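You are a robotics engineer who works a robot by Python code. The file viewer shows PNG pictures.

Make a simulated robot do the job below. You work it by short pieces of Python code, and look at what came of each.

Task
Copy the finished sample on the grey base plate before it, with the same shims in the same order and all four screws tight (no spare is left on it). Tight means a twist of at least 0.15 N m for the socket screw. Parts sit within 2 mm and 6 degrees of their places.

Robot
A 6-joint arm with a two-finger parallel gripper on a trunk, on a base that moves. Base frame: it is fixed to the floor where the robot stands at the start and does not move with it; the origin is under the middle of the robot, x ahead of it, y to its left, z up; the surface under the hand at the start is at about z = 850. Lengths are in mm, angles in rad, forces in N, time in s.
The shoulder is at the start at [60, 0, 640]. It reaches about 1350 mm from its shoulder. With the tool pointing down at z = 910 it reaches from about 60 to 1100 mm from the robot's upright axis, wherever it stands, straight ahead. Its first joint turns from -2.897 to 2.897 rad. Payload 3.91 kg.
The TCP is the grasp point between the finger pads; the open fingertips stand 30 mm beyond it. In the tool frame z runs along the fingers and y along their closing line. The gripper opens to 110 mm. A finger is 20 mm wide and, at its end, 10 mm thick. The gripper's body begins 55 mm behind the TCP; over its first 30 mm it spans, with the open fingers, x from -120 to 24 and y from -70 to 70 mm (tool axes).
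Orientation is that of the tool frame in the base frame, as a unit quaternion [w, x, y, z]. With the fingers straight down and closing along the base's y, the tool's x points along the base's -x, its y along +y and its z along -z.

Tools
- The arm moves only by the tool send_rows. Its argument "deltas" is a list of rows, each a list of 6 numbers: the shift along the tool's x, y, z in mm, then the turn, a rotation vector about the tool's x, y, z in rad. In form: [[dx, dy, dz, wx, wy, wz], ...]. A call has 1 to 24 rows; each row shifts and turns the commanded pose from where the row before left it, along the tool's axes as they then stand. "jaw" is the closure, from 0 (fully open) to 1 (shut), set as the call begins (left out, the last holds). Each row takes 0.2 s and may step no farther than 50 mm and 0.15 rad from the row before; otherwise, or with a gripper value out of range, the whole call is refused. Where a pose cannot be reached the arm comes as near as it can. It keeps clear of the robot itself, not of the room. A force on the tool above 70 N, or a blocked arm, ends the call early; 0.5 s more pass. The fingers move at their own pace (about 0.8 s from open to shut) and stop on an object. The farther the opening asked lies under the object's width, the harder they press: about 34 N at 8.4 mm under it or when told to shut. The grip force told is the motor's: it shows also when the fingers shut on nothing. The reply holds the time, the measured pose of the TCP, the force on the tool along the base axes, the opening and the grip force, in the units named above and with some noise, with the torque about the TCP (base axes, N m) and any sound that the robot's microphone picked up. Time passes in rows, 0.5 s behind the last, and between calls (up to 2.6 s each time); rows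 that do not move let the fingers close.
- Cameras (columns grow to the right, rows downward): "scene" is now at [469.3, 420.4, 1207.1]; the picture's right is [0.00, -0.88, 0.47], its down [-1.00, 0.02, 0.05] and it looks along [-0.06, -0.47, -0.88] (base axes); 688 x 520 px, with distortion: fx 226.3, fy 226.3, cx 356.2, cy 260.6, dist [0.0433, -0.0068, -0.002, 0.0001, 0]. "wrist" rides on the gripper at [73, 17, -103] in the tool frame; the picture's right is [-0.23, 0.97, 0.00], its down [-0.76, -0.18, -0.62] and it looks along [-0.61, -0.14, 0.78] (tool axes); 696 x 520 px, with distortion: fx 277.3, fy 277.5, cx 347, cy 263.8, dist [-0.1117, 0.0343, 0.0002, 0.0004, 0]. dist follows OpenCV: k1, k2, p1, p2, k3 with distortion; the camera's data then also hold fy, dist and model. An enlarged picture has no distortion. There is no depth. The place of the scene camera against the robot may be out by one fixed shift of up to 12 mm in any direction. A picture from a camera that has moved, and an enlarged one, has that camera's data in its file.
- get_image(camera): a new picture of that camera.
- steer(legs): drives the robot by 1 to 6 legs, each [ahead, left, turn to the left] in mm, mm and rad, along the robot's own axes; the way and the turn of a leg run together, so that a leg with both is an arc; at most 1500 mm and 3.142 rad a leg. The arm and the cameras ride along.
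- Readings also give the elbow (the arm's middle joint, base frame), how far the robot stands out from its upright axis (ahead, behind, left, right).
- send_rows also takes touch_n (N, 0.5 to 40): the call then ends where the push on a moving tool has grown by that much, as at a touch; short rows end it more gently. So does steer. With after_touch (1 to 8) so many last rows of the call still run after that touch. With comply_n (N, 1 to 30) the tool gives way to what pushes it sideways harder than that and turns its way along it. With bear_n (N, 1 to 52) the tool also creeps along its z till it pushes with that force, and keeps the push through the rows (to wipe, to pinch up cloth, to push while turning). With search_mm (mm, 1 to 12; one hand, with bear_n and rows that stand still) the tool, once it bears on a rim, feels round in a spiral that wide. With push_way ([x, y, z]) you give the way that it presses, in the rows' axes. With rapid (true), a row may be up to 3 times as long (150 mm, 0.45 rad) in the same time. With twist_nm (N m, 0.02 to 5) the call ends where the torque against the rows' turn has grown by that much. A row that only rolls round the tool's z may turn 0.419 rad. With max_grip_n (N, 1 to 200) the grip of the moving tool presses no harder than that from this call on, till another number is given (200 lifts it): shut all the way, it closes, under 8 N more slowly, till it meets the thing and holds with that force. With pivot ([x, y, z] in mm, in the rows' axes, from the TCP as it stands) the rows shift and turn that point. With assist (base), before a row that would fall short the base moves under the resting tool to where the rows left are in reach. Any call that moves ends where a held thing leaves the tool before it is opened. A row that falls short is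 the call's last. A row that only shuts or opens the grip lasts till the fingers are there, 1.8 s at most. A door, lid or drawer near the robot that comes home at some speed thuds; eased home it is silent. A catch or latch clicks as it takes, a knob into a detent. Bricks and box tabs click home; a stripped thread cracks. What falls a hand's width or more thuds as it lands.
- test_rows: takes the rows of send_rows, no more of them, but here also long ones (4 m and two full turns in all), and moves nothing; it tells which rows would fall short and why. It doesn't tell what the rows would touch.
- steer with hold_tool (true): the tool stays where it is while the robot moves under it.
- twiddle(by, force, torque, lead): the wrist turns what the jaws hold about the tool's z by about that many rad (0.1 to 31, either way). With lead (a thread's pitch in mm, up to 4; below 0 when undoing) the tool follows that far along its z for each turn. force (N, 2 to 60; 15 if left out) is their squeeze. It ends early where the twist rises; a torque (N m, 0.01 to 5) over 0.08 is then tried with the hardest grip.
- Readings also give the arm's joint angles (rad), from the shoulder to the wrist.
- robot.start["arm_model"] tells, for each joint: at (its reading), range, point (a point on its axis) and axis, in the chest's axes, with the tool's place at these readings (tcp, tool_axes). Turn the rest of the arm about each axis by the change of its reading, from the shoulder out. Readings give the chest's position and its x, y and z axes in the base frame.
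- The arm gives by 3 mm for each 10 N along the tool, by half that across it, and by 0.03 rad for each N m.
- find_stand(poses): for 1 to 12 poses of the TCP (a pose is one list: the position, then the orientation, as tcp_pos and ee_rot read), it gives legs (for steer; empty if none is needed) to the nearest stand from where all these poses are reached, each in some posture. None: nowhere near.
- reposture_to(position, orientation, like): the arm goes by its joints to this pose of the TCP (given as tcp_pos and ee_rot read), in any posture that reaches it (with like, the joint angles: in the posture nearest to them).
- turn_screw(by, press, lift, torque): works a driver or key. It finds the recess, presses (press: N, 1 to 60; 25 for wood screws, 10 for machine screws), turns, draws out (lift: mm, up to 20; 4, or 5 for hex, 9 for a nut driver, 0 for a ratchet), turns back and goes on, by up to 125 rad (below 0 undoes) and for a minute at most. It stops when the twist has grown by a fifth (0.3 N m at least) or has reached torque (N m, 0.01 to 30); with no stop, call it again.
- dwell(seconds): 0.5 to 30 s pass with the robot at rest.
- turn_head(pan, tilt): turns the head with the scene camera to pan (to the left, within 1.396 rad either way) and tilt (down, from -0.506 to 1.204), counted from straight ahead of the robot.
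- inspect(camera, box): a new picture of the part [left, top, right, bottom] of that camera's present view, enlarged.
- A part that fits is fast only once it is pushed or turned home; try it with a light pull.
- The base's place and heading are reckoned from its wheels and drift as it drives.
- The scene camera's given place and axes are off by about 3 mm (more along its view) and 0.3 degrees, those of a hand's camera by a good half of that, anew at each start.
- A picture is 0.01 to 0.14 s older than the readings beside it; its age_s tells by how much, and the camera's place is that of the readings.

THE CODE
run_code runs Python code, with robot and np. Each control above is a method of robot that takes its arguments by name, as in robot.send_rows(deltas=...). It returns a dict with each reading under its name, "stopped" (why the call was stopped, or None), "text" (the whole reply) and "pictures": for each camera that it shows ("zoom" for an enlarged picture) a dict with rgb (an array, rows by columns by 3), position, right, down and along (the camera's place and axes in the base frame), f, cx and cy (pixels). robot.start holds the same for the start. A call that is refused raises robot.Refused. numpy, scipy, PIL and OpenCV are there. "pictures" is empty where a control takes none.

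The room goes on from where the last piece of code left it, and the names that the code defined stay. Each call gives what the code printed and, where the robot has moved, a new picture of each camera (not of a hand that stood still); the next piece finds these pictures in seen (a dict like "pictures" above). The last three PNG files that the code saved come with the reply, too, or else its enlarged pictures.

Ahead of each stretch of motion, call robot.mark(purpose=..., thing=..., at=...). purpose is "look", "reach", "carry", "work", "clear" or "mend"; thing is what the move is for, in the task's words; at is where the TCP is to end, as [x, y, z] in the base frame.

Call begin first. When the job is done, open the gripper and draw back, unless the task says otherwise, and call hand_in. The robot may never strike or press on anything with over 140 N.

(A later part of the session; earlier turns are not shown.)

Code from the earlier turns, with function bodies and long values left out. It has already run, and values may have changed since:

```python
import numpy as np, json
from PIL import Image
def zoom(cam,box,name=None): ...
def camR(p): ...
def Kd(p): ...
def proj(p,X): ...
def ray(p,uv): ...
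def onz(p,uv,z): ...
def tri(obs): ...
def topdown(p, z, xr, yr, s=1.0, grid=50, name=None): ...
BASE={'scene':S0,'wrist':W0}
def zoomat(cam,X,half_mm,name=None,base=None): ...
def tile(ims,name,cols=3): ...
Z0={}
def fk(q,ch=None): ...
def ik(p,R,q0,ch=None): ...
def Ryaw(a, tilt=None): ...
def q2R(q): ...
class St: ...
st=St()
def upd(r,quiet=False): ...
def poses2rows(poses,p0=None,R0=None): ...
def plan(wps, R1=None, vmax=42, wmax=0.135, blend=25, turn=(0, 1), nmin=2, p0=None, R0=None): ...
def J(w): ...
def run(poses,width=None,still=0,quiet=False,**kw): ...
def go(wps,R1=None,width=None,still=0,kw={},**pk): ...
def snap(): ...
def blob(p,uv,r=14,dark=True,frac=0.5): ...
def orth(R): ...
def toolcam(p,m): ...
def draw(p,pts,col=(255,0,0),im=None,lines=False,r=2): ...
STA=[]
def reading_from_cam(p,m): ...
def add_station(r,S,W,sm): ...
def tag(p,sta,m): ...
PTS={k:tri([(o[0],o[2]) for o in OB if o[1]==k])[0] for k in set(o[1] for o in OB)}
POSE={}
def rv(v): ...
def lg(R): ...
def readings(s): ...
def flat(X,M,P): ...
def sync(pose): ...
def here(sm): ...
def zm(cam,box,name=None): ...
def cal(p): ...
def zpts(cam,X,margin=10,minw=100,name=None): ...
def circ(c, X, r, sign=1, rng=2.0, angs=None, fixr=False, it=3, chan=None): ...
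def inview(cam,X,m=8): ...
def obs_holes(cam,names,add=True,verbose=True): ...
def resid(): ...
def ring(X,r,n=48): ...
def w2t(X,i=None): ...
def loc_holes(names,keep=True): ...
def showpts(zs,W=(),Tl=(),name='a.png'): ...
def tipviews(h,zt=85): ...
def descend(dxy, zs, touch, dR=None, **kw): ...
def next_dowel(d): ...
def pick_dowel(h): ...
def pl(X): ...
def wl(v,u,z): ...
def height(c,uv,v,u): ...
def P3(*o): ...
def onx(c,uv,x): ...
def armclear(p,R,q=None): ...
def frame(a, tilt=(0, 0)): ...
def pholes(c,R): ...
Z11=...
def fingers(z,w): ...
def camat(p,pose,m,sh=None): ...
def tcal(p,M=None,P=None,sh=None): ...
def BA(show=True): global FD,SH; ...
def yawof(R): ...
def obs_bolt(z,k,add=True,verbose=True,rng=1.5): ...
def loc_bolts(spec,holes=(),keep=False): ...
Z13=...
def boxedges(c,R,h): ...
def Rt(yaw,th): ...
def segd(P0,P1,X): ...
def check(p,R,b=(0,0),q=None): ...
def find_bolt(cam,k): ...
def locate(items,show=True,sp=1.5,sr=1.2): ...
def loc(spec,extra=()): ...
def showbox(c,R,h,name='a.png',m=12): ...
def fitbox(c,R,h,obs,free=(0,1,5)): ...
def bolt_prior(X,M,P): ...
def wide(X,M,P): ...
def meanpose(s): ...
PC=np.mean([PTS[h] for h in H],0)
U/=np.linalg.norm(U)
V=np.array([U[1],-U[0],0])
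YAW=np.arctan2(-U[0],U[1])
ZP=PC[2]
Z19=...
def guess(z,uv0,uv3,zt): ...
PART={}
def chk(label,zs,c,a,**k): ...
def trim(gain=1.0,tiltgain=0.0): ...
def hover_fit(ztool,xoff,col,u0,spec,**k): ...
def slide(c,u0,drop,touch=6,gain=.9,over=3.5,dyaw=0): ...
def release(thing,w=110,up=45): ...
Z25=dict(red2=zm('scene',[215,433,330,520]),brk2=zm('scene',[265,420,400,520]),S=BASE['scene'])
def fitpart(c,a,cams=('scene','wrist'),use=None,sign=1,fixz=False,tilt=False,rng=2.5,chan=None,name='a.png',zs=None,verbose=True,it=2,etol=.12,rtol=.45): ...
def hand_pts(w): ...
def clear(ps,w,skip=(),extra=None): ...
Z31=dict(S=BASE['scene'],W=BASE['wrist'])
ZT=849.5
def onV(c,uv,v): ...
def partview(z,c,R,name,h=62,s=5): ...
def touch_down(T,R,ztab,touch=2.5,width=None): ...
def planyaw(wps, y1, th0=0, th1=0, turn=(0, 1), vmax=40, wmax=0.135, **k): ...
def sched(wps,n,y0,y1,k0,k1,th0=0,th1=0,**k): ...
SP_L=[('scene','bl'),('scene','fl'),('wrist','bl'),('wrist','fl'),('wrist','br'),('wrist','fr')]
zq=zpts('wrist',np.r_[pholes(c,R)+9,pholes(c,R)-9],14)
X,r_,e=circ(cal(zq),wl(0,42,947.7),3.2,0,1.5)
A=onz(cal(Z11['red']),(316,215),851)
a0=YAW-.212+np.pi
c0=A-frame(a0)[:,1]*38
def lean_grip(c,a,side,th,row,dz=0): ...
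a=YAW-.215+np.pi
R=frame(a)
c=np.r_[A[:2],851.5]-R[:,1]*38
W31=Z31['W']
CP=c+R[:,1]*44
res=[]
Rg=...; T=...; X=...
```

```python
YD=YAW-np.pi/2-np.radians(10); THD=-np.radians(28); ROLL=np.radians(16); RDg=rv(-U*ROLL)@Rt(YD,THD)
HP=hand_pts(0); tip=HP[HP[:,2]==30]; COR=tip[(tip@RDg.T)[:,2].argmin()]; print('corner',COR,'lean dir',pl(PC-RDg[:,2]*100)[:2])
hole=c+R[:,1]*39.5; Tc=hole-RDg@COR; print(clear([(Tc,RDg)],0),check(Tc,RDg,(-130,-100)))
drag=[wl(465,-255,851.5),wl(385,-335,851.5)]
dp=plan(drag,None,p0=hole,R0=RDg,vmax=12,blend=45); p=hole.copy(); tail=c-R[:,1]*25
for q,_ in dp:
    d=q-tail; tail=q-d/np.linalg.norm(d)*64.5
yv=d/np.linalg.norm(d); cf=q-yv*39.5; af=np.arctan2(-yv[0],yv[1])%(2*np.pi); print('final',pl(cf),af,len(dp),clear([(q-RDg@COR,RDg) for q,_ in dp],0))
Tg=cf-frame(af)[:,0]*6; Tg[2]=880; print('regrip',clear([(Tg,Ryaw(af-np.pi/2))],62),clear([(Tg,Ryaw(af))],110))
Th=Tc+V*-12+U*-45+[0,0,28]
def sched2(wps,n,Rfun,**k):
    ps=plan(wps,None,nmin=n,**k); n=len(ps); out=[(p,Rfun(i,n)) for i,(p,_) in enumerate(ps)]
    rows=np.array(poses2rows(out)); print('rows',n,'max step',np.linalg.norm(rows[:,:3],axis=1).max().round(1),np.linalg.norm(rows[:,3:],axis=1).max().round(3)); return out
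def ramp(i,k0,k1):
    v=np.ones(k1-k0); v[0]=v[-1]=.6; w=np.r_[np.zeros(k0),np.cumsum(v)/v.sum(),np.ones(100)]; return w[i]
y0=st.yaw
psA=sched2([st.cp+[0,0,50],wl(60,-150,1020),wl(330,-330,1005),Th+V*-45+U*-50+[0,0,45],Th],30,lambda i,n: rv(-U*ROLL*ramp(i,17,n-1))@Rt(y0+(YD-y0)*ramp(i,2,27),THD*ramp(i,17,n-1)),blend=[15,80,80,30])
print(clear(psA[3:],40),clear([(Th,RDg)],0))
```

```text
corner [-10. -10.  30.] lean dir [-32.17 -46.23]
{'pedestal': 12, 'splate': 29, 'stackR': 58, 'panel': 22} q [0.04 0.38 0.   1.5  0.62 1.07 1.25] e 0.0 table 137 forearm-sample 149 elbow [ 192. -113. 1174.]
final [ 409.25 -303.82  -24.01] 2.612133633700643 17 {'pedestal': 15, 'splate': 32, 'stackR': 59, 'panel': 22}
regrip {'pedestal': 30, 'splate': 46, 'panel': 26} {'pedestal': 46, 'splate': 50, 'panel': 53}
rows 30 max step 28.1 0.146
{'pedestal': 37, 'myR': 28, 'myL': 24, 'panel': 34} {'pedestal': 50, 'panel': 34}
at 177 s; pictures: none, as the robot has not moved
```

```python
st.cp=st.cp+[1.2,0,0]
release('yellow shim',w=66)
psA=sched2([st.cp+[0,0,50],wl(60,-150,1020),wl(330,-330,1005),Th+V*-45+U*-50+[0,0,45],Th],30,lambda i,n: rv(-U*ROLL*ramp(i,17,n-1))@Rt(y0+(YD-y0)*ramp(i,2,27),THD*ramp(i,17,n-1)),blend=[15,80,80,30])
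robot.mark(purpose='reach',thing='red shim',at=Tc.tolist())
r=run(psA[:19],quiet=True); assert not r['stopped']
r=run(psA[19:],width=0); print(r['stands out'],r['joint angles']); here('s1')
c,a,R=fitpart(c,a,sign=1,chan=(1,-1,0),rng=4,it=3,etol=.3,rtol=1.1); print(pl(c),a-np.pi-YAW)
```

```text
rows 30 max step 28.1 0.146
t 185.2 p [773.6 -77.1 911. ] err [-0.83  0.78 -0.94] rerr(mrad) [ 6.07 -0.2   0.92] F [0.0, -0.4, 0.0] T [-0.03, -0.05, 0.0] w 0.0 g 26.1 stop None
    ["joints allow a turn about the tool's z of: [1.745, -4.189]"]
[948.0, 305.0, 305.0, 305.0] [0.099, 0.358, 0.0, 1.47, 0.62, 1.148, 1.227]
station 37 [773.75 -76.97 911.35] off cmd [-0.69  0.91 -0.59] [ 5.56 -0.44  1.45]
   s1 0 [0.03 0.16] r 5.45 e 0.03 
   s1 1 [-0.04 -0.16] r 4.48 e 0.15 
   s1 2 [ 0.3  -0.56] r 4.66 e 0.17 
   s1 3 [-0.34 -0.69] r 5.11 e 0.23 
   w 0 [-0.  0.] r 5.35 e 0.02 
   w 1 [-0.1  -0.01] r 4.64 e 0.02 
   w 2 [-0.26 -0.03] r 4.66 e 0.04 
   w 3 [-0.36 -0.01] r 5.38 e 0.03 
part [781.02  15.26 850.78] yaw 3.0534 tilt [0.02 0.  ] n 8 rms 2.02
[ 485.65 -148.26  -24.73] -0.2199016587332373
at 185 s; pictures: scene, wrist, a.png
```

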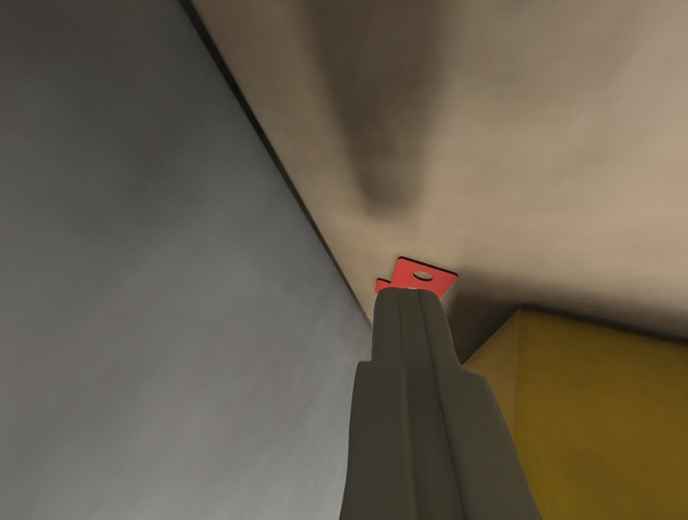

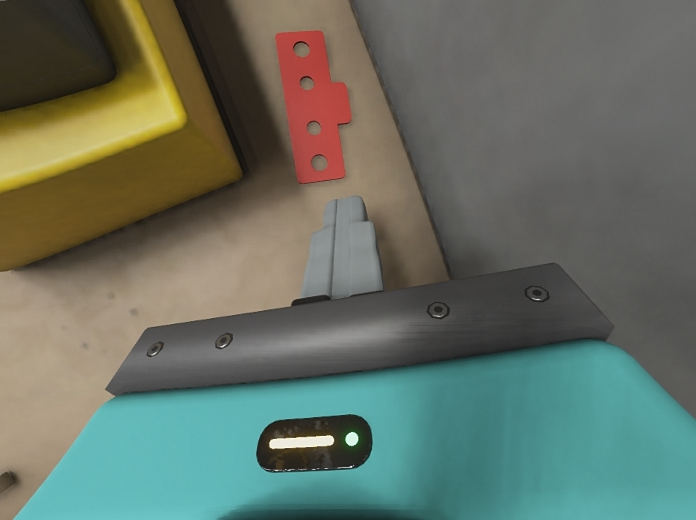

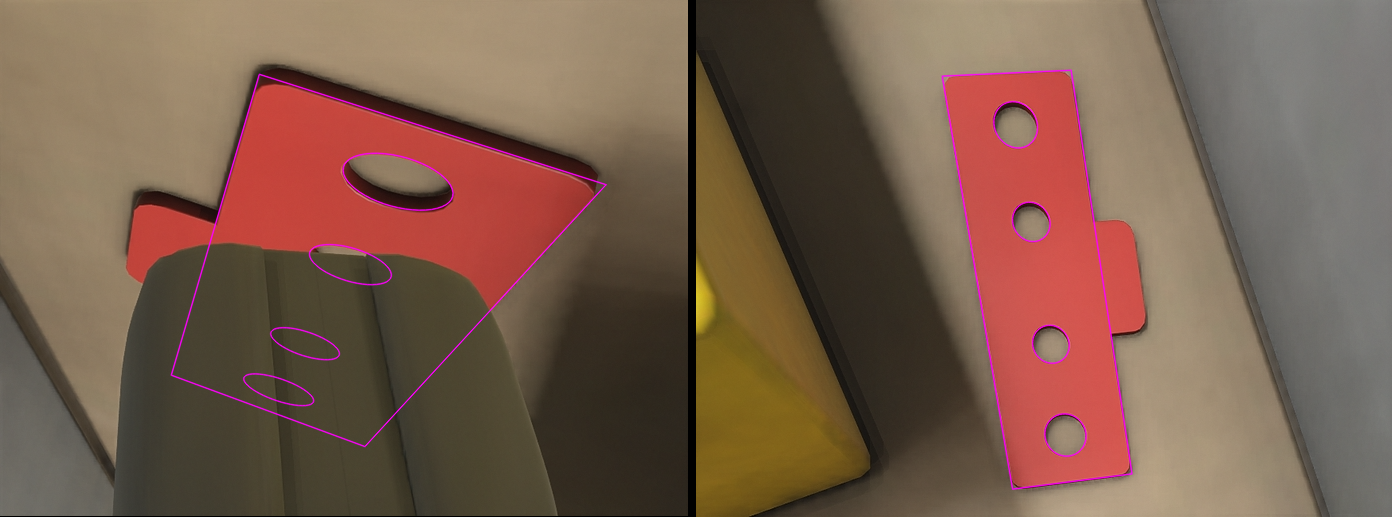

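```python
c,a,R=fitpart(c,a,sign=1,chan=(1,-1,0),it=2,etol=.3,rtol=1.1,use=[(0,),(0,1,2,3)],verbose=False); print(pl(c),a-np.pi-YAW)
S,W=BASE['scene'],BASE['wrist']
print('ped corner',pl(P3((S,(521,308)),(W,(243,178)))[0]),'top',pl(onz(cal(W),(186,122),939.5)),'panel foot',pl(onz(cal(W),[(400,130),(448,275)],849)),pl(onz(cal(S),[(192,0),(181,0),(300,200)],849)))
trim(1.0,.5); COR=np.array([-10,-8.,30]); hole=c+R[:,1]*39; Tc=hole-RDg@COR; print(clear([(Tc,RDg)],0))
ps=plan([Tc+[0,0,17]-U*12,Tc+[0,0,6]],RDg,vmax=9,blend=10)+[(Tc+[0,0,d],RDg) for d in np.arange(4.5,-6,-1.2)]
r=run(ps,touch_n=4)
if r['stopped']: st.cp=np.r_[Tc[:2],st.p[2]]
print('height of corner over shim top',st.p[2]-Tc[2])
here('s1'); zs=[zpts(cam,[hole+[12,12,0],hole-[12,12,0]],25) for cam in('scene','wrist')]; showpts(zs,[hole],[COR])
```

```text
part [780.93  15.12 851.02] yaw 3.0552 tilt [ 0. -0.] n 5 rms 0.27
[ 485.54 -148.39  -24.49] -0.21805166698963674
ped corner [ 428.46 -178.1   -22.95] top [ 427.9  -178.35   63.99] panel foot [[ 538.79 -182.04  -26.51]
 [ 536.95 -291.01  -26.51]] [[ 536.64 -297.98  -26.51]
 [ 540.26 -298.45  -26.51]
 [ 538.6  -232.79  -26.51]]
{'pedestal': 10, 'splate': 27, 'stackR': 54, 'panel': 25}
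t 189.7 p [779.  -28.9 882.5] err [2.46 1.59 4.68] rerr(mrad) [-3.2   2.05  3.15] F [-0.1, 0.4, 1.9] T [0.03, -0.02, 0.0] w 0.0 g 26.6 stop stopped in row 16: the force on the tool changed by as much as was asked; the commanded pose now lies on the row's line, as far along as the tool got
    ["joints allow a turn about the tool's z of: [1.745, -4.189]", "stopped in row 16: the force on the tool changed by as much as was asked; the commanded pose now lies on the row's line, as far along as the tool got"]
height of corner over shim top -0.41747995884531974
station 38 [778.08 -29.51 881.79] off cmd [ 1.54  0.98 -0.71] [-3.36  0.93  1.81]
at 190 s; pictures: scene, wrist, a.png
```

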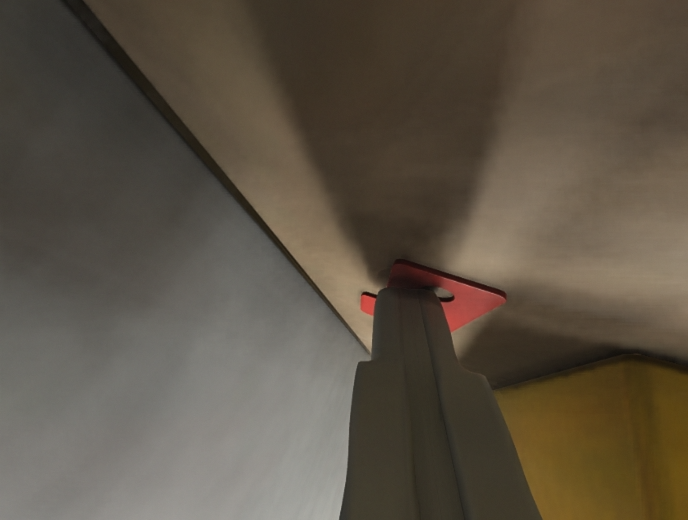

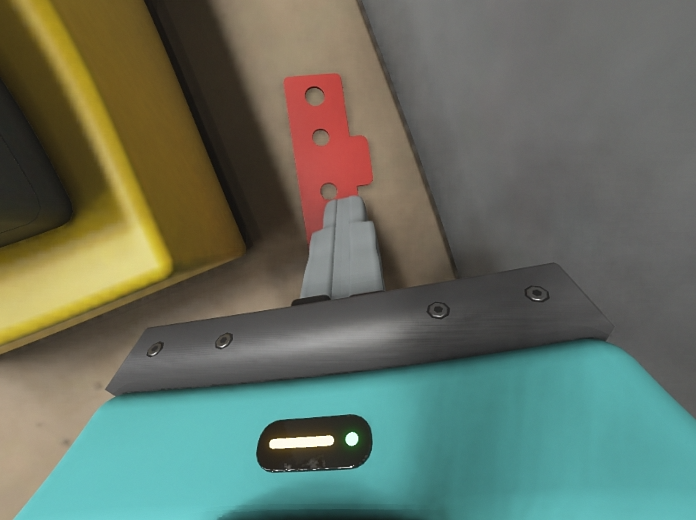

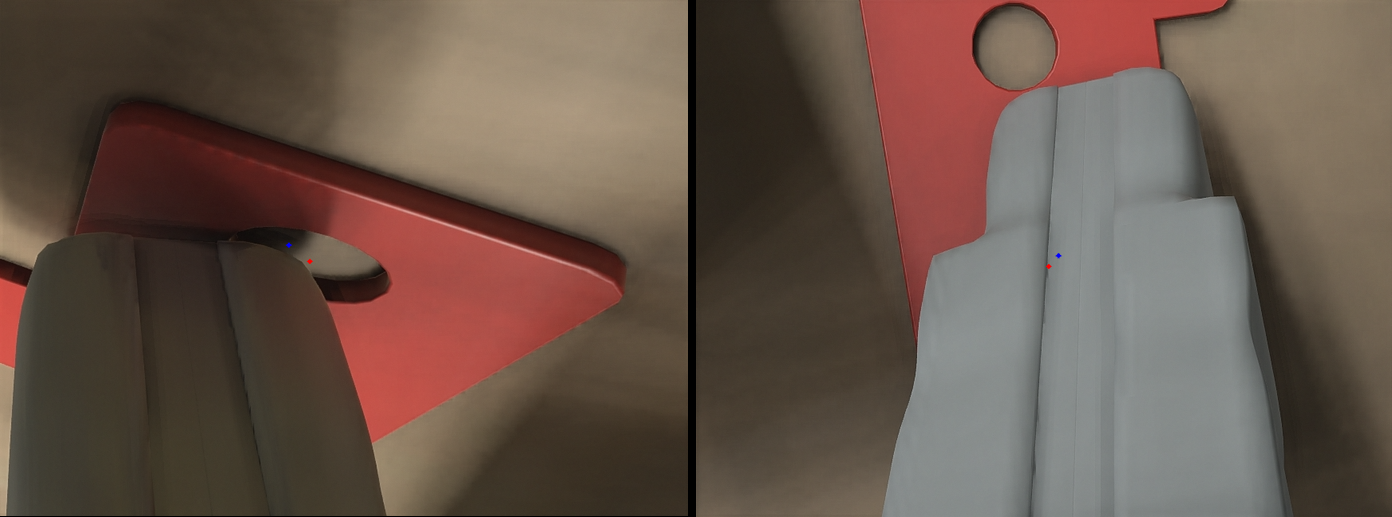

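```python
h0=st.cp+RDg@COR; zc=h0[2]
dp=plan([wl(464,-255,zc),wl(380,-340,zc)],None,p0=h0,R0=RDg,vmax=11,blend=45)
ps=[(q-RDg@COR,RDg) for q,_ in dp]; print(len(ps),clear(ps,0))
robot.mark(purpose='work',thing='red shim',at=ps[-1][0].tolist())
r=run([(st.cp.copy(),RDg)]+ps,bear_n=6,push_way=(RDg.T@np.array([0,0,-1.])).tolist())
here('s1')
```

```text
20 {'pedestal': 13, 'splate': 30, 'stackR': 55, 'panel': 26}
t 194.4 p [ 701.9 -195.1  882.1] err [ 1.46  0.35 -0.4 ] rerr(mrad) [-0.25 -3.88  3.44] F [1.4, 1.3, 8.2] T [0.09, -0.07, -0.02] w 0.0 g 26.8 stop None
    ["joints allow a turn about the tool's z of: [1.92, -4.014]"]
station 39 [ 701.85 -195.09  881.73] off cmd [ 1.41  0.36 -0.77] [ 0.38 -3.51  2.98]
at 194 s; pictures: scene, wrist
```

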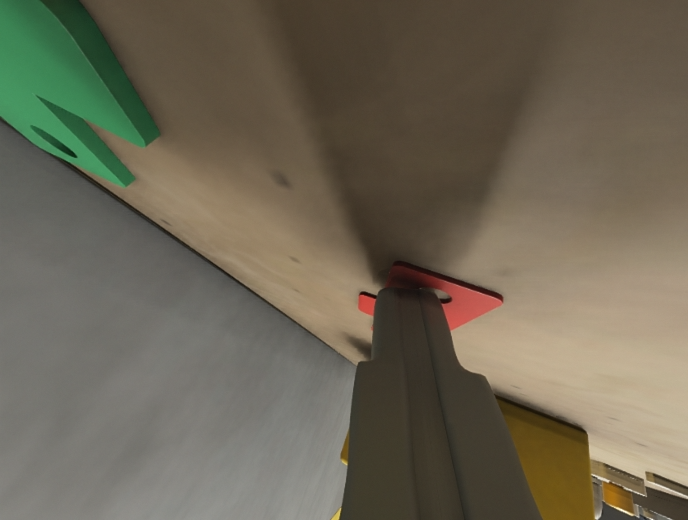

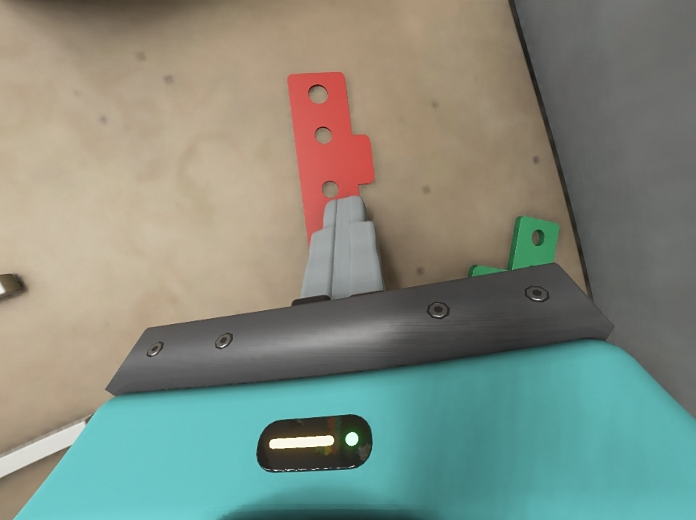

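```python
c0,a0=guess(BASE['wrist'],(330,189),(317,94),851); c0=onz(cal(BASE['wrist']),(317,94),851)+frame(a0)[:,1]*38; print(c0,a0)
c,a,R=fitpart(c0,a0,cams=('wrist',),sign=1,chan=(1,-1,0),it=3,etol=.3,rtol=1.1,use=[(1,2,3)],fixz=True,verbose=False,name=None); print(pl(c))
yaw=(a+np.pi/2+np.pi)%(2*np.pi)-np.pi; Rg=Ryaw(yaw); T=np.r_[(c-R[:,0]*6)[:2],893]
ps=plan([st.cp+[0,0,24],T+[0,0,14],T],Rg,vmax=12,wmax=.1,blend=[10,8],turn=(.1,.85)); cl=clear(ps,62); print(len(ps),yaw,cl,clear([(T-[0,0,13],Rg)],62))
print('lowest',min((p+hand_pts(62)@Rr.T)[:,2].min() for p,Rr in ps[1:]))
assert min(cl.values())>15
robot.mark(purpose='reach',thing='red shim',at=[T[0],T[1],880])
r=run(ps[:2],quiet=True); r=run(ps[2:],width=62); here('s1'); st.yaw=yaw
c,a,R=fitpart(c,a,sign=1,chan=(1,-1,0),it=3,etol=.3,rtol=1.1,verbose=False); print(w2t(c),((a+np.pi/2-yawof(POSE[st.i][1])+np.pi)%(2*np.pi)-np.pi)*1000)
```

```text
[ 706.12 -149.16  851.  ] 3.0370336294423446
part [ 706.28 -149.09  851.  ] yaw 3.0251 tilt [0. 0.] n 3 rms 0.23
[ 389.98 -301.37  -24.51]
11 -1.687322189190816 {'pedestal': 56, 'splate': 56} {'pedestal': 48, 'splate': 53}
lowest 850.4572726954206
t 197.6 p [ 713.6 -148.5  889.9] err [ 1.36  1.28 -3.1 ] rerr(mrad) [-2.82  0.16  0.51] F [0.3, -0.8, 0.0] T [0.02, -0.01, -0.03] w 62.5 g 0.1 stop None
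    ["joints allow a turn about the tool's z of: [1.396, -4.538]"]
station 40 [ 713.51 -149.19  889.69] off cmd [ 1.27  0.59 -3.31] [-2.94 -0.79  0.9 ]
part [ 705.71 -148.87  851.01] yaw 3.0227 tilt [-0.  0.] n 8 rms 0.22
[-0.47 -7.82 38.68] -3.2914780993156256
at 198 s; pictures: scene, wrist, a.png
```

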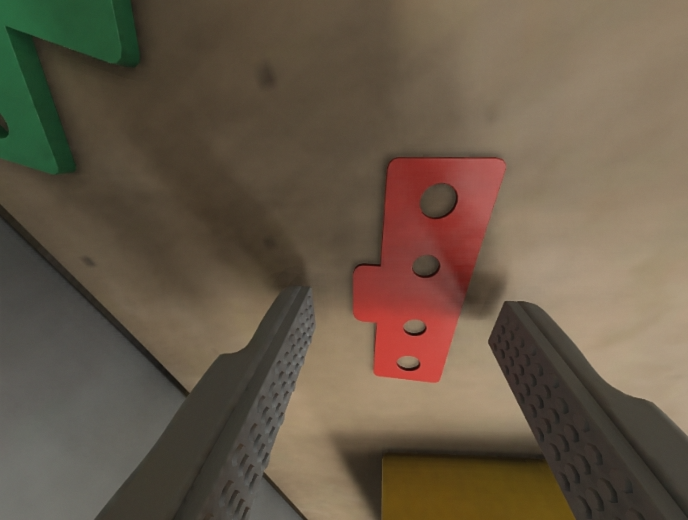

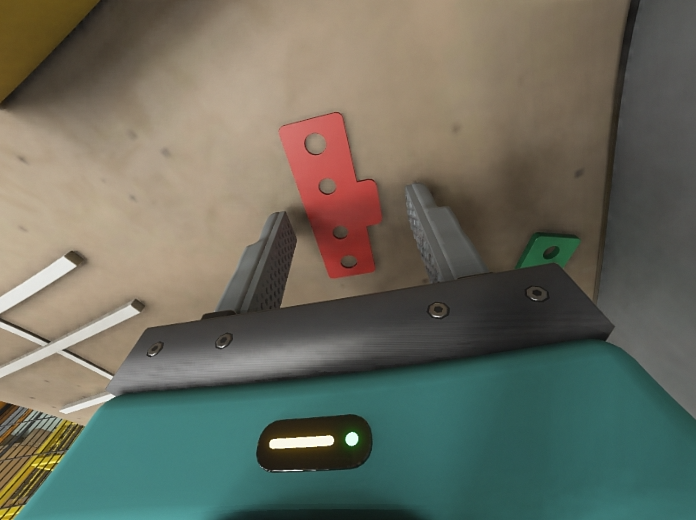

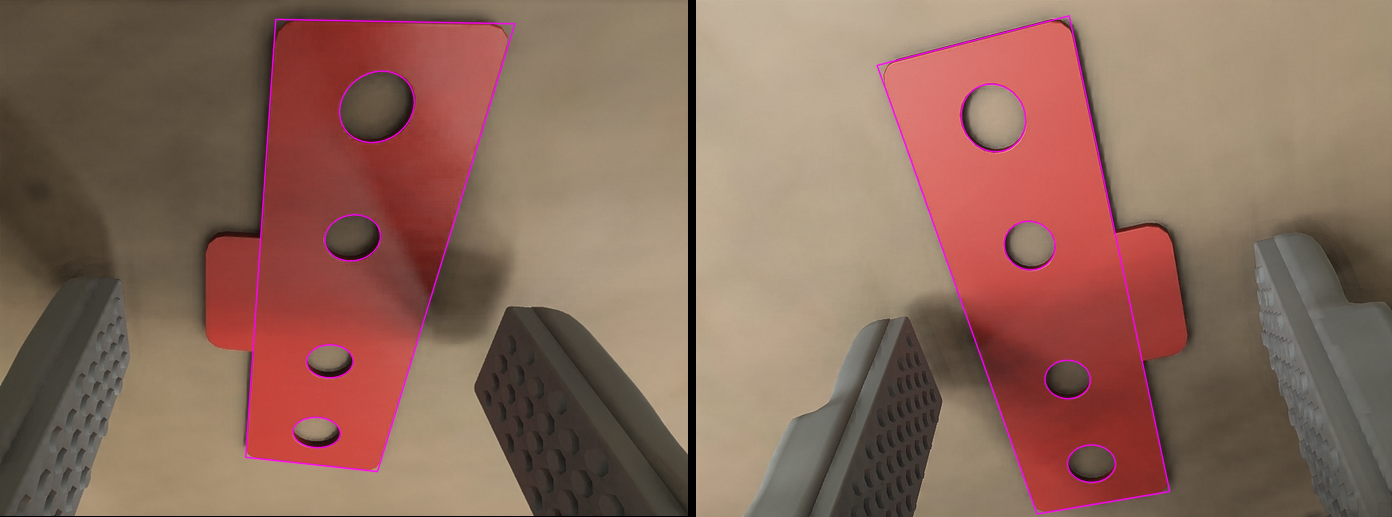

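```python
trim(.8,.3); Rg=Ryaw(st.yaw); T=c-R[:,0]*6
r=touch_down(T,Rg,849.0,touch=3)
r=run([],width=0,still=2)
assert 40<r['width']<46
T2=wl(-6,80,986)
ps=sched([st.cp+[0,0,35],wl(200,-270,960),wl(60,-110,1002),wl(0,50,998),T2+[0,0,8],T2],28,st.yaw,YAW+np.pi/2,3,27,blend=[15,60,60,25,8])
ex=np.array([(x,y,31) for x in(-50,0,50) for y in(-22,10)]); cl=clear(ps,44,extra=ex); print(cl)
```

```text
t 199.6 p [ 711.6 -151.5  879.9] err [-0.07 -1.92  4.75] rerr(mrad) [-1.33  1.49  0.51] F [0.5, -0.3, 1.7] T [-0.01, 0.04, 0.03] w 62.3 g 0.1 stop stopped in row 8: the force on the tool changed by as much as was asked; the commanded pose now lies on the row's line, as far along as the tool got
    ["joints allow a turn about the tool's z of: [1.396, -4.538]", "stopped in row 8: the force on the tool changed by as much as was asked; the commanded pose now lies on the row's line, as far along as the tool got"]
t 200.6 p [ 711.6 -149.5  879.9] err [-0.07  0.08  0.  ] rerr(mrad) [-1.33  1.49  0.51] F [-0.4, 0.2, 1.3] T [-0.04, -0.01, 0.01] w 40.5 g 33.9 stop None
    ['mean force: [0.55, -0.01, 1.41]', "joints allow a turn about the tool's z of: [1.396, -4.538]"]
rows 28 max step 25.1 0.146
{'pedestal': 52, 'splate': 54, 'stackR': 56, 'myR': 16, 'myL': 5}
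at 201 s; pictures: scene, wrist
```

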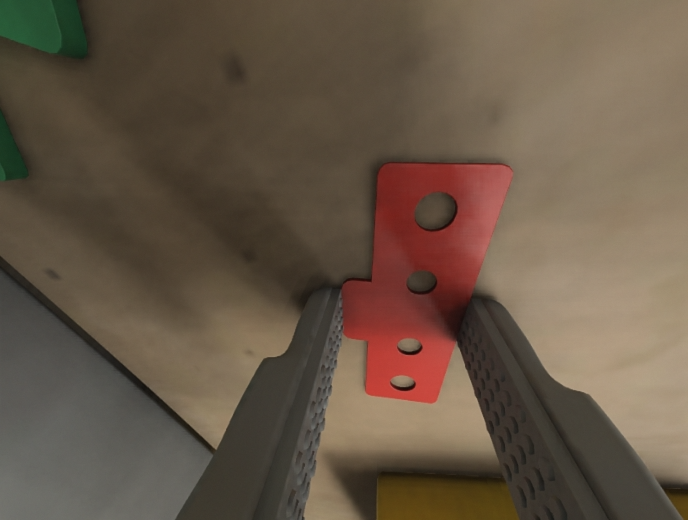

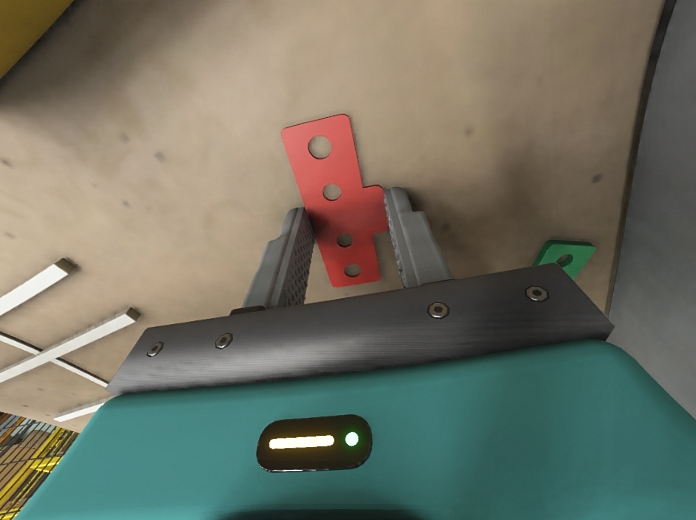

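```python
robot.mark(purpose='carry',thing='red shim',at=wl(-6,80,953).tolist())
r=run(ps[:4])
assert not r['stopped'] and 39.5<r['width']<46
r=run(ps[4:]); st.yaw=YAW+np.pi/2; here('s1')
if not r['stopped']: c,a,R=hover_fit(29,(0,-6),(1,-1,0),80,SP_L[:2],it=3,etol=.3,rtol=1.1)
```

```text
t 202.1 p [ 667.9 -147.4  925.6] err [-0.38  0.72  0.81] rerr(mrad) [-1.43 -1.39 -2.26] F [0.0, 0.3, -0.1] T [-0.02, -0.01, 0.03] w 40.5 g 34.3 stop None
    ["joints allow a turn about the tool's z of: [1.396, -4.538]"]
t 208.2 p [264.7 179.9 985.7] err [ 1.04  2.91 -0.3 ] rerr(mrad) [-2.82 -0.19 -2.86] F [-0.1, 0.3, -1.0] T [-0.04, -0.02, 0.01] w 40.5 g 33.9 stop None
    ["joints allow a turn about the tool's z of: [4.014, -1.92]"]
station 41 [265.47 178.8  986.14] off cmd [1.81 1.81 0.14] [-4.48  1.63 -3.31]
   scene bl [-0.69  1.45] 2.90 0.05 
   scene fl [-0.07  1.4 ] 2.96 0.02 
located [265.6  177.31 986.95] vs readings [ 0.13 -1.49  0.81  0.05 -0.06 -1.23] off cmd [1.95 0.32 0.95] [-4.43  1.57 -4.54] n 2 rms 0.08
part [270.35 178.16 957.53] yaw 0.1155 tilt [-11.26  -0.  ] n 8 rms 1.52
offset V,U [0.79 0.28] top z 957.5325422136572 yaw -16.215756377678332 tool [-0.36 -4.88 29.41]
at 208 s; pictures: scene, wrist, a.png
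```

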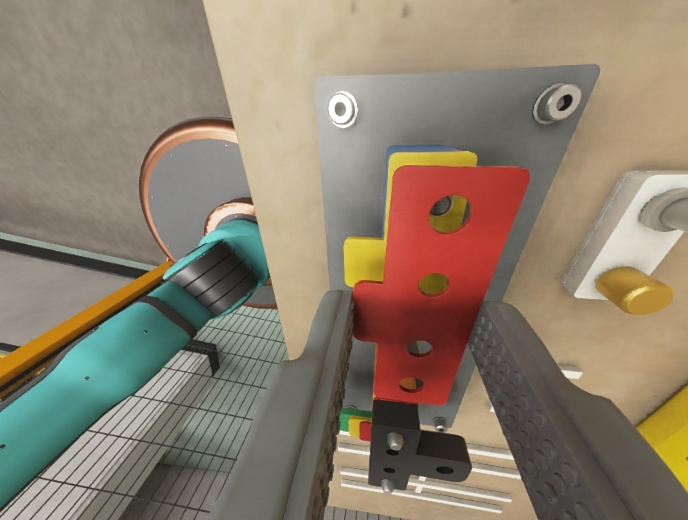

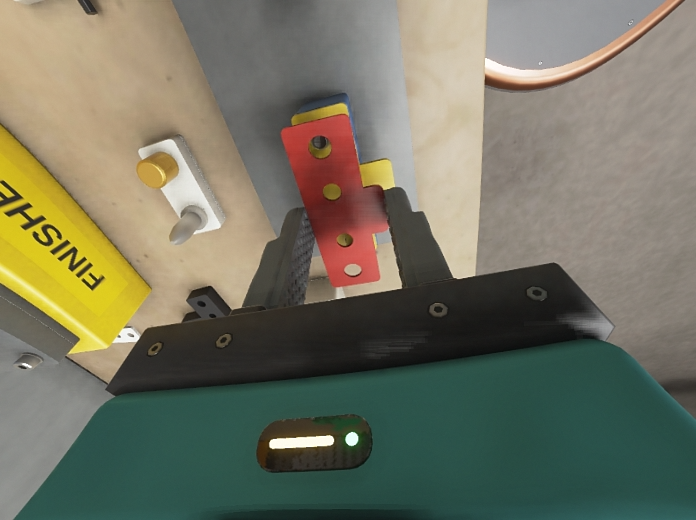

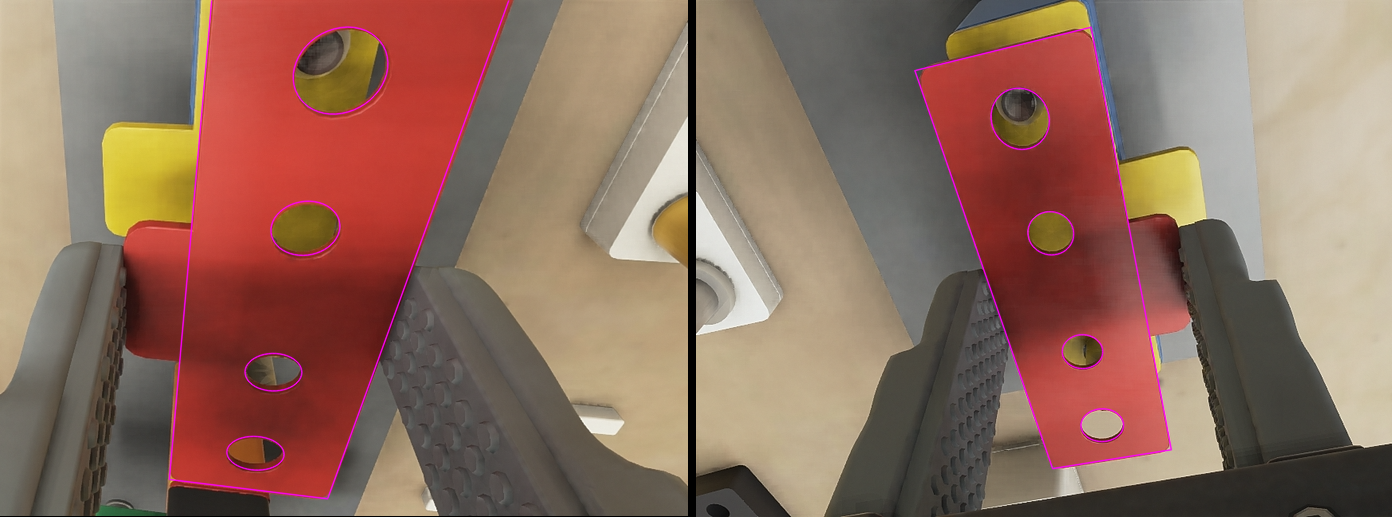

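```python
zq=[zpts(cam,np.r_[pholes(c,R)+9,pholes(c,R)-9],14) for cam in('scene','wrist')]
print(pl(onz(cal(zq[0]),(321,52),947.7)),pl(onz(cal(zq[1]),(322,104),947.7)))
r=slide(c,80,c[2]-(ZP+49.0),touch=3.5,dyaw=.014,gain=.8); here('s1'); print(POSE[st.i][0][2]-29.3-ZP)
zc=zpts('scene',[wl(0,135,925),wl(-40,25,925)],20,name='c.png')
cb,ab=guess(Z19['S'],(95,137),(157,132),865); print(cb,ab)
PART['brk1']=chk('brk1',[Z19['brk1'],Z13['brk'],Z0['brk']],cb,ab,sign=1,name='b.png')
```

```text
[  0.02 118.75  72.19] [-0.04 42.27 72.19]
t 211.4 p [264.3 177.7 953.9] err [1.24 1.01 4.42] rerr(mrad) [-3.03  2.62 -1.24] F [0.4, -0.6, 1.3] T [0.03, 0.02, 0.02] w 40.5 g 34.2 stop stopped in row 13: the force on the tool changed by as much as was asked; the commanded pose now lies on the row's line, as far along as the tool got
    ["joints allow a turn about the tool's z of: [4.014, -1.92]", "stopped in row 13: the force on the tool changed by as much as was asked; the commanded pose now lies on the row's line, as far along as the tool got"]
station 42 [264.69 177.36 954.06] off cmd [1.63 0.67 0.16] [-3.84  3.68  0.1 ]
49.24984193577893
[450.63 364.23 865.  ] 0.28610496635629484
brk1
part [449.68 364.28 865.67] yaw 0.2250 tilt [ 0. -0.] n 12 rms 0.97
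at 211 s; pictures: scene, wrist, c.png
```

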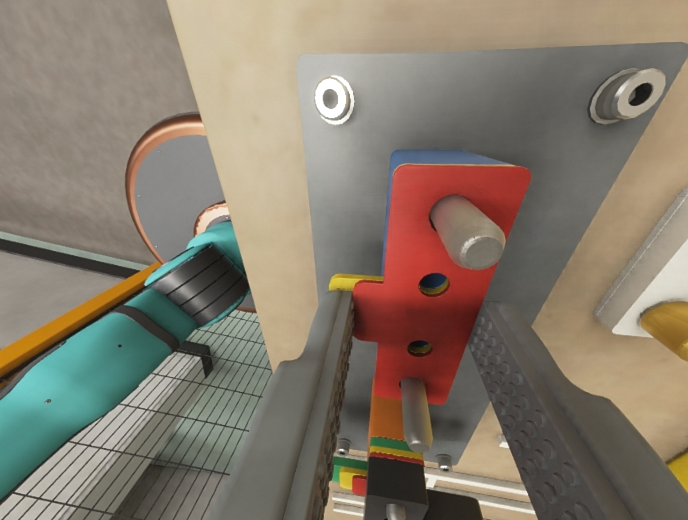

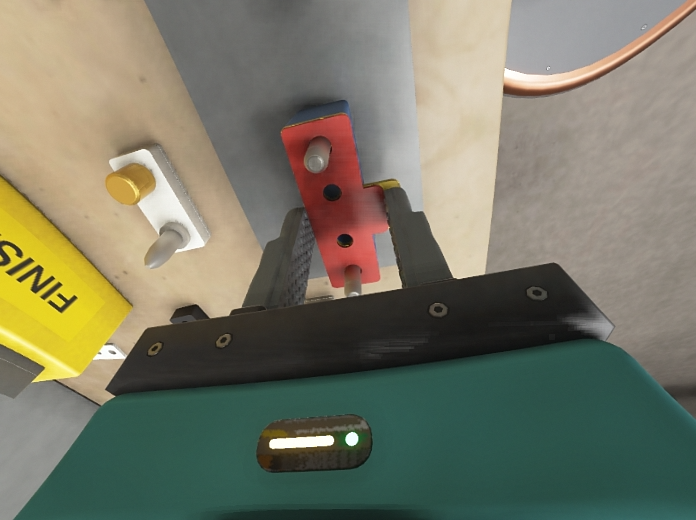

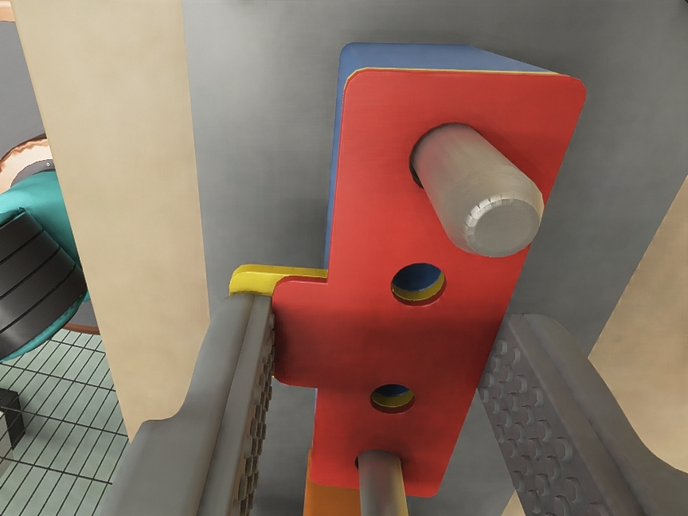

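```python
st.cp=st.cp+[1.0,0.4,0]
c,a,R=PART['brk1']; Rg=Ryaw(a+np.pi/2); T=np.r_[(c+R[:,0]*20)[:2],903]
ps=plan([st.cp+[0,0,42],wl(190,235,990),T+[0,0,45],T],Rg,blend=[15,40,30]); cl=clear(ps[2:],92); print(cl,clear([(T-[0,0,20],Rg)],92))
assert min(cl.values())>12
release('red shim',w=92)
robot.mark(purpose='reach',thing='bracket',at=[T[0],T[1],883])
r=run(ps); here('s1')
c,a,R=fitpart(c,a,sign=1,rng=3.5,it=3,verbose=False); PART['brk1']=(c,a,R); print(w2t(c),(a+np.pi/2-yawof(POSE[st.i][1]))*1000)
```

```text
{'pedestal': 50, 'splate': 57, 'myL': 14, 'screws': 17, 'holder': 35, 'pins': 50} {'pedestal': 46, 'splate': 49, 'screws': 44, 'holder': 34}
t 215.2 p [470.1 367.4 902.9] err [ 0.92 -1.34 -0.1 ] rerr(mrad) [0.93 4.38 0.4 ] F [-0.5, 0.4, 0.0] T [0.01, -0.02, 0.01] w 92.0 g 0.1 stop None
    ["joints allow a turn about the tool's z of: [4.014, -1.92]"]
station 43 [470.42 367.82 902.22] off cmd [ 1.24 -0.93 -0.78] [0.81 4.43 1.  ]
part [449.09 365.4  865.54] yaw 0.2245 tilt [ 0. -0.] n 8 rms 0.20
[-2.36 21.17 36.78] -1.4363913643367088
at 215 s; pictures: scene, wrist, a.png
```

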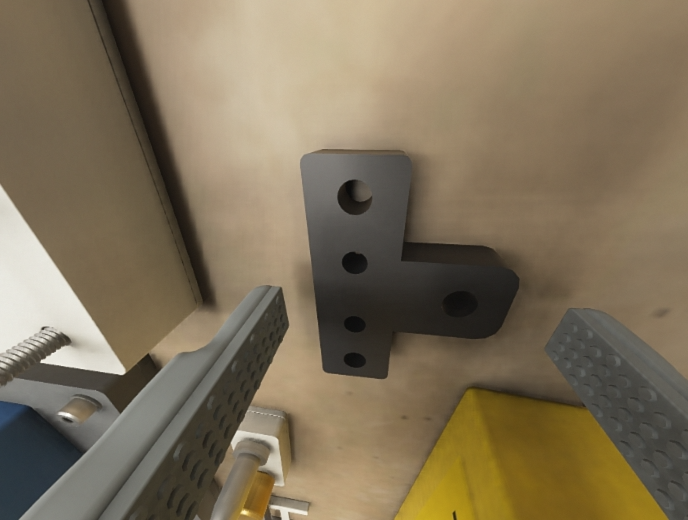

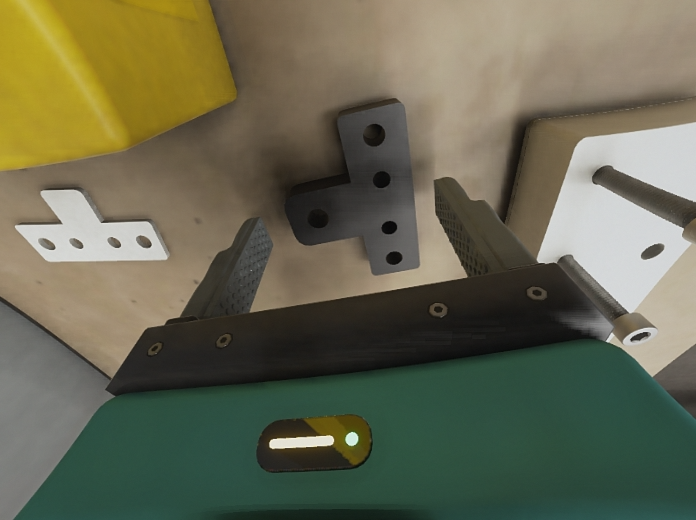

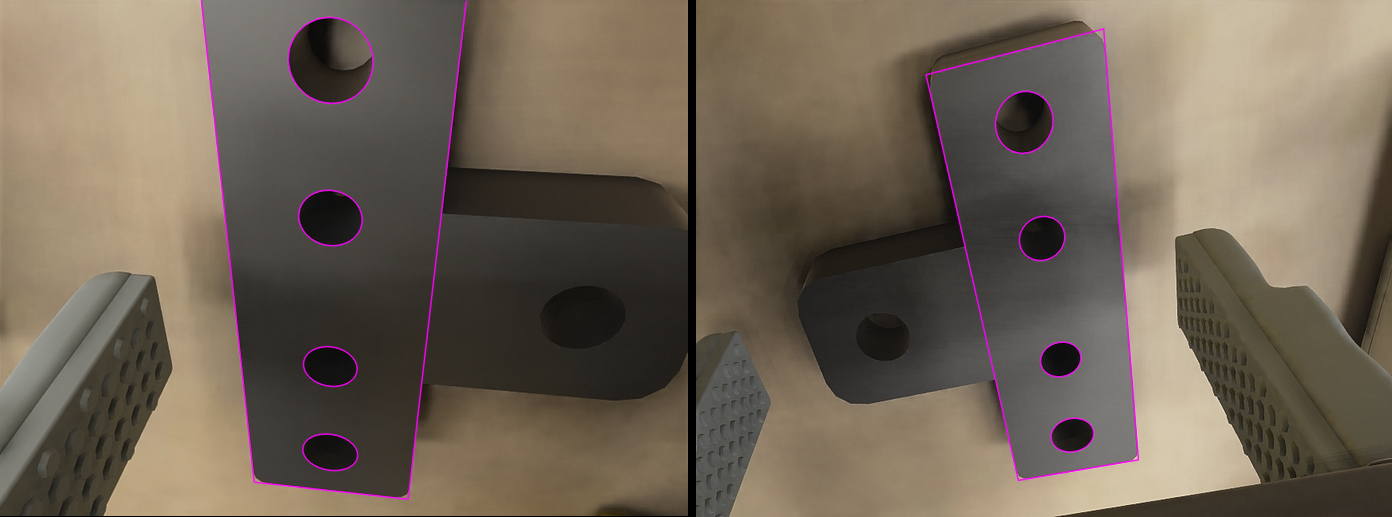

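```python
zq=zpts('wrist',[c+R[:,0]*39],25); X,r_,e=circ(cal(zq),c+R[:,0]*39,6.2,1,2); print('pin hole',(X-c)@R,r_,e)
trim(.8,.3); Rg=Ryaw(a+np.pi/2); T=np.r_[(c+R[:,0]*20)[:2],883.3]
r=go([T+[0,0,10],T],Rg,vmax=7,blend=4)
r=run([],width=0,still=2)
assert 68<r['width']<75
RW2=Ryaw(YAW+np.pi/2); T2=wl(20,80,990)
ps=plan([st.cp+[0,0,85],wl(150,150,1002),T2+[0,0,9],T2],RW2,blend=[35,40,9],vmax=28)
ex=np.array([(x,y,34) for x in(-50,0,50) for y in(36,4)]+[(0,-36,34)]); cl=clear(ps,72,extra=ex); print(cl)
assert min(v for k,v in cl.items() if k!='myL')>12
robot.mark(purpose='carry',thing='bracket',at=wl(20,80,959).tolist())
r=run(ps); here('s1')
if not r['stopped']: c,a,R=hover_fit(18,(0,20),None,80,SP_L[:2]+[('wrist','fl')],it=3)
```

```text
pin hole [38.97  0.1  -0.  ] 6.253283778859998 0.021503894229514806
t 216.4 p [469.2 370.  884.4] err [0.61 0.15 1.1 ] rerr(mrad) [0.93 4.38 0.83] F [-0.3, 0.6, 0.0] T [-0.04, 0.0, 0.02] w 92.0 g 0.1 stop None
    ["joints allow a turn about the tool's z of: [4.014, -1.92]"]
t 217.9 p [468.4 370.4 883. ] err [-0.19  0.55 -0.3 ] rerr(mrad) [-0.   -0.   -1.98] F [0.6, -0.3, 0.2] T [0.05, -0.05, 0.0] w 71.8 g 33.9 stop None
    ['mean force: [-0.11, -0.2, 0.15]', "joints allow a turn about the tool's z of: [4.014, -1.92]"]
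{'pedestal': 40, 'splate': 52, 'myL': 6, 'screws': 23, 'holder': 44, 'pins': 39}
t 221.7 p [288.3 180.  990.8] err [-1.13 -0.41  0.8 ] rerr(mrad) [ 1.69 -4.14 -2.86] F [0.6, -0.1, -5.9] T [0.01, -0.03, -0.04] w 71.8 g 33.6 stop None
    ["joints allow a turn about the tool's z of: [4.014, -1.92]"]
station 44 [289.13 180.33 991.16] off cmd [-0.3  -0.07  1.16] [ 1.68 -3.14 -0.8 ]
   scene bl [-0.5   1.03] 2.97 0.01 
   scene fl [-0.03  1.06] 2.96 0.02 
   wrist fl [1.13 4.07] 2.51 0.11 REJ
located [289.36 179.24 991.81] vs readings [ 0.24 -1.09  0.64  0.04  0.01 -0.35] off cmd [-0.07 -1.17  1.81] [ 1.72 -3.13 -1.15] n 2 rms 0.06
part [269.54 176.28 974.03] yaw 0.1339 tilt [ 0.83 -0.  ] n 8 rms 0.18
offset V,U [-0.26 -1.48] top z 974.0347961272624 yaw 2.249388992031587 tool [ 0.38 20.1  17.71]
at 222 s; pictures: scene, wrist, a.png
```

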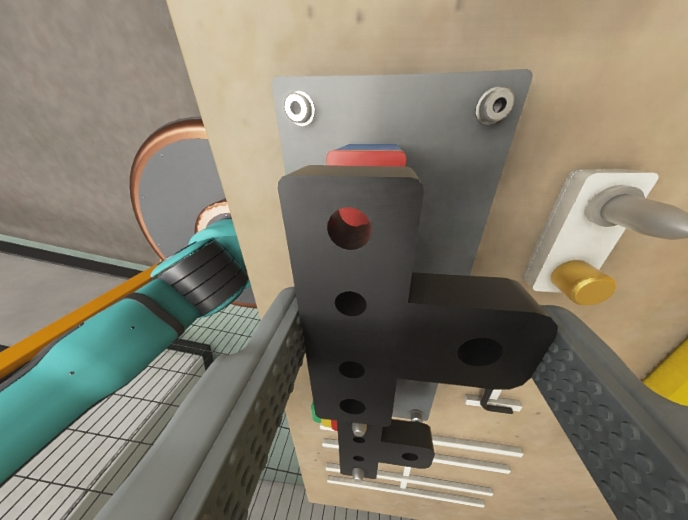

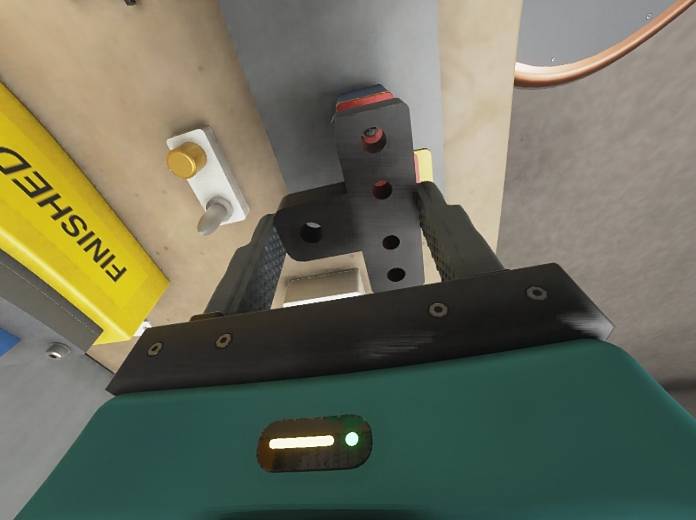

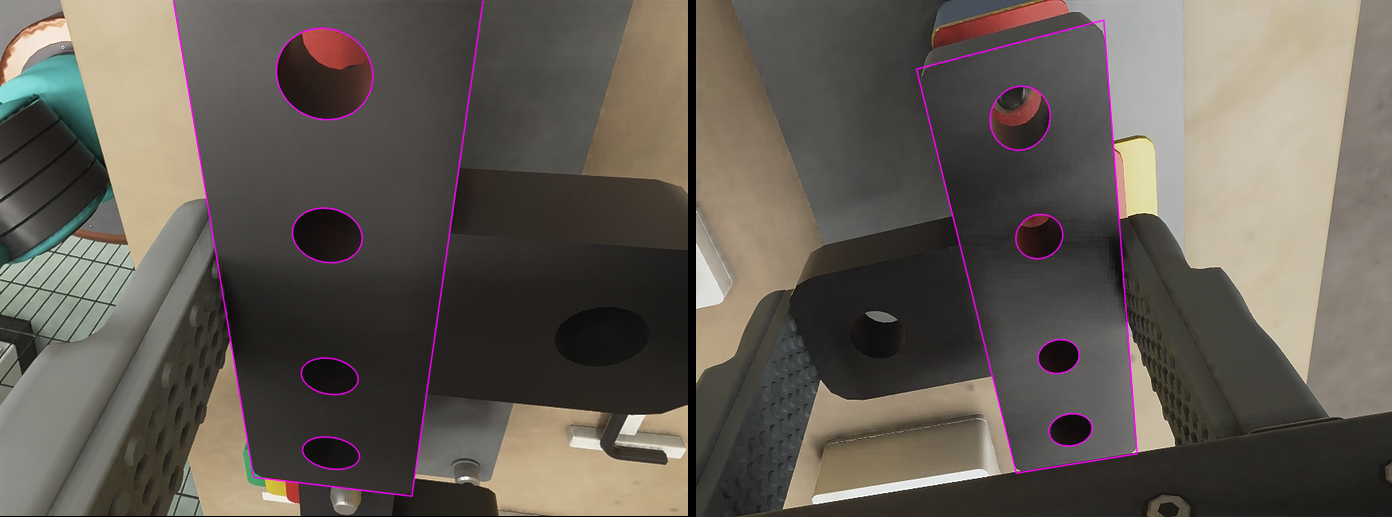

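```python
r=slide(c,80,c[2]-(ZP+65.2),touch=9,dyaw=-.002,over=4.5)
here('s1'); print(POSE[st.i][0][2]-17.7-ZP)
Z45=dict(S=BASE['scene'],W=BASE['wrist'])
# sizes of a screw from the stored close views
S5=STA[5]['cams'][1][1]; S7=STA[7]['cams'][1][1]
for S_,k in((S5,'s3'),(S7,'s2')):
    print(circ(cal(S_),PTS[k],6.2,-1,1.2),PTS[k])
print(pl([PTS['s%d'%i] for i in(1,2,3,4)]))
```

```text
t 225.0 p [287.6 183.3 959.4] err [-1.89  1.54  6.22] rerr(mrad) [-1.32 -1.5  -0.86] F [-0.3, -0.3, -5.2] T [-0.03, -0.07, 0.0] w 71.8 g 33.6 stop stopped in row 13: the force on the tool changed by as much as was asked; the commanded pose now lies on the row's line, as far along as the tool got
    ["joints allow a turn about the tool's z of: [4.014, -1.92]", "stopped in row 13: the force on the tool changed by as much as was asked; the commanded pose now lies on the row's line, as far along as the tool got"]
station 45 [288.38 182.5  959.32] off cmd [-1.12  0.74 -0.08] [-0.51 -0.42  1.09]
66.1112893210418
(array([347.94, 384.76, 941.56]), np.float64(6.002181480923546), np.float64(0.04241868315084457)) [348.15 384.75 941.56]
(array([341.51, 434.74, 941.77]), np.float64(5.938414817430818), np.float64(0.044172816429723705)) [341.73 434.42 941.77]
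[[105.25 375.04  65.95]
 [105.2  324.95  66.26]
 [105.04 274.87  66.05]
 [104.9  225.13  66.07]]
at 225 s; pictures: scene, wrist
```

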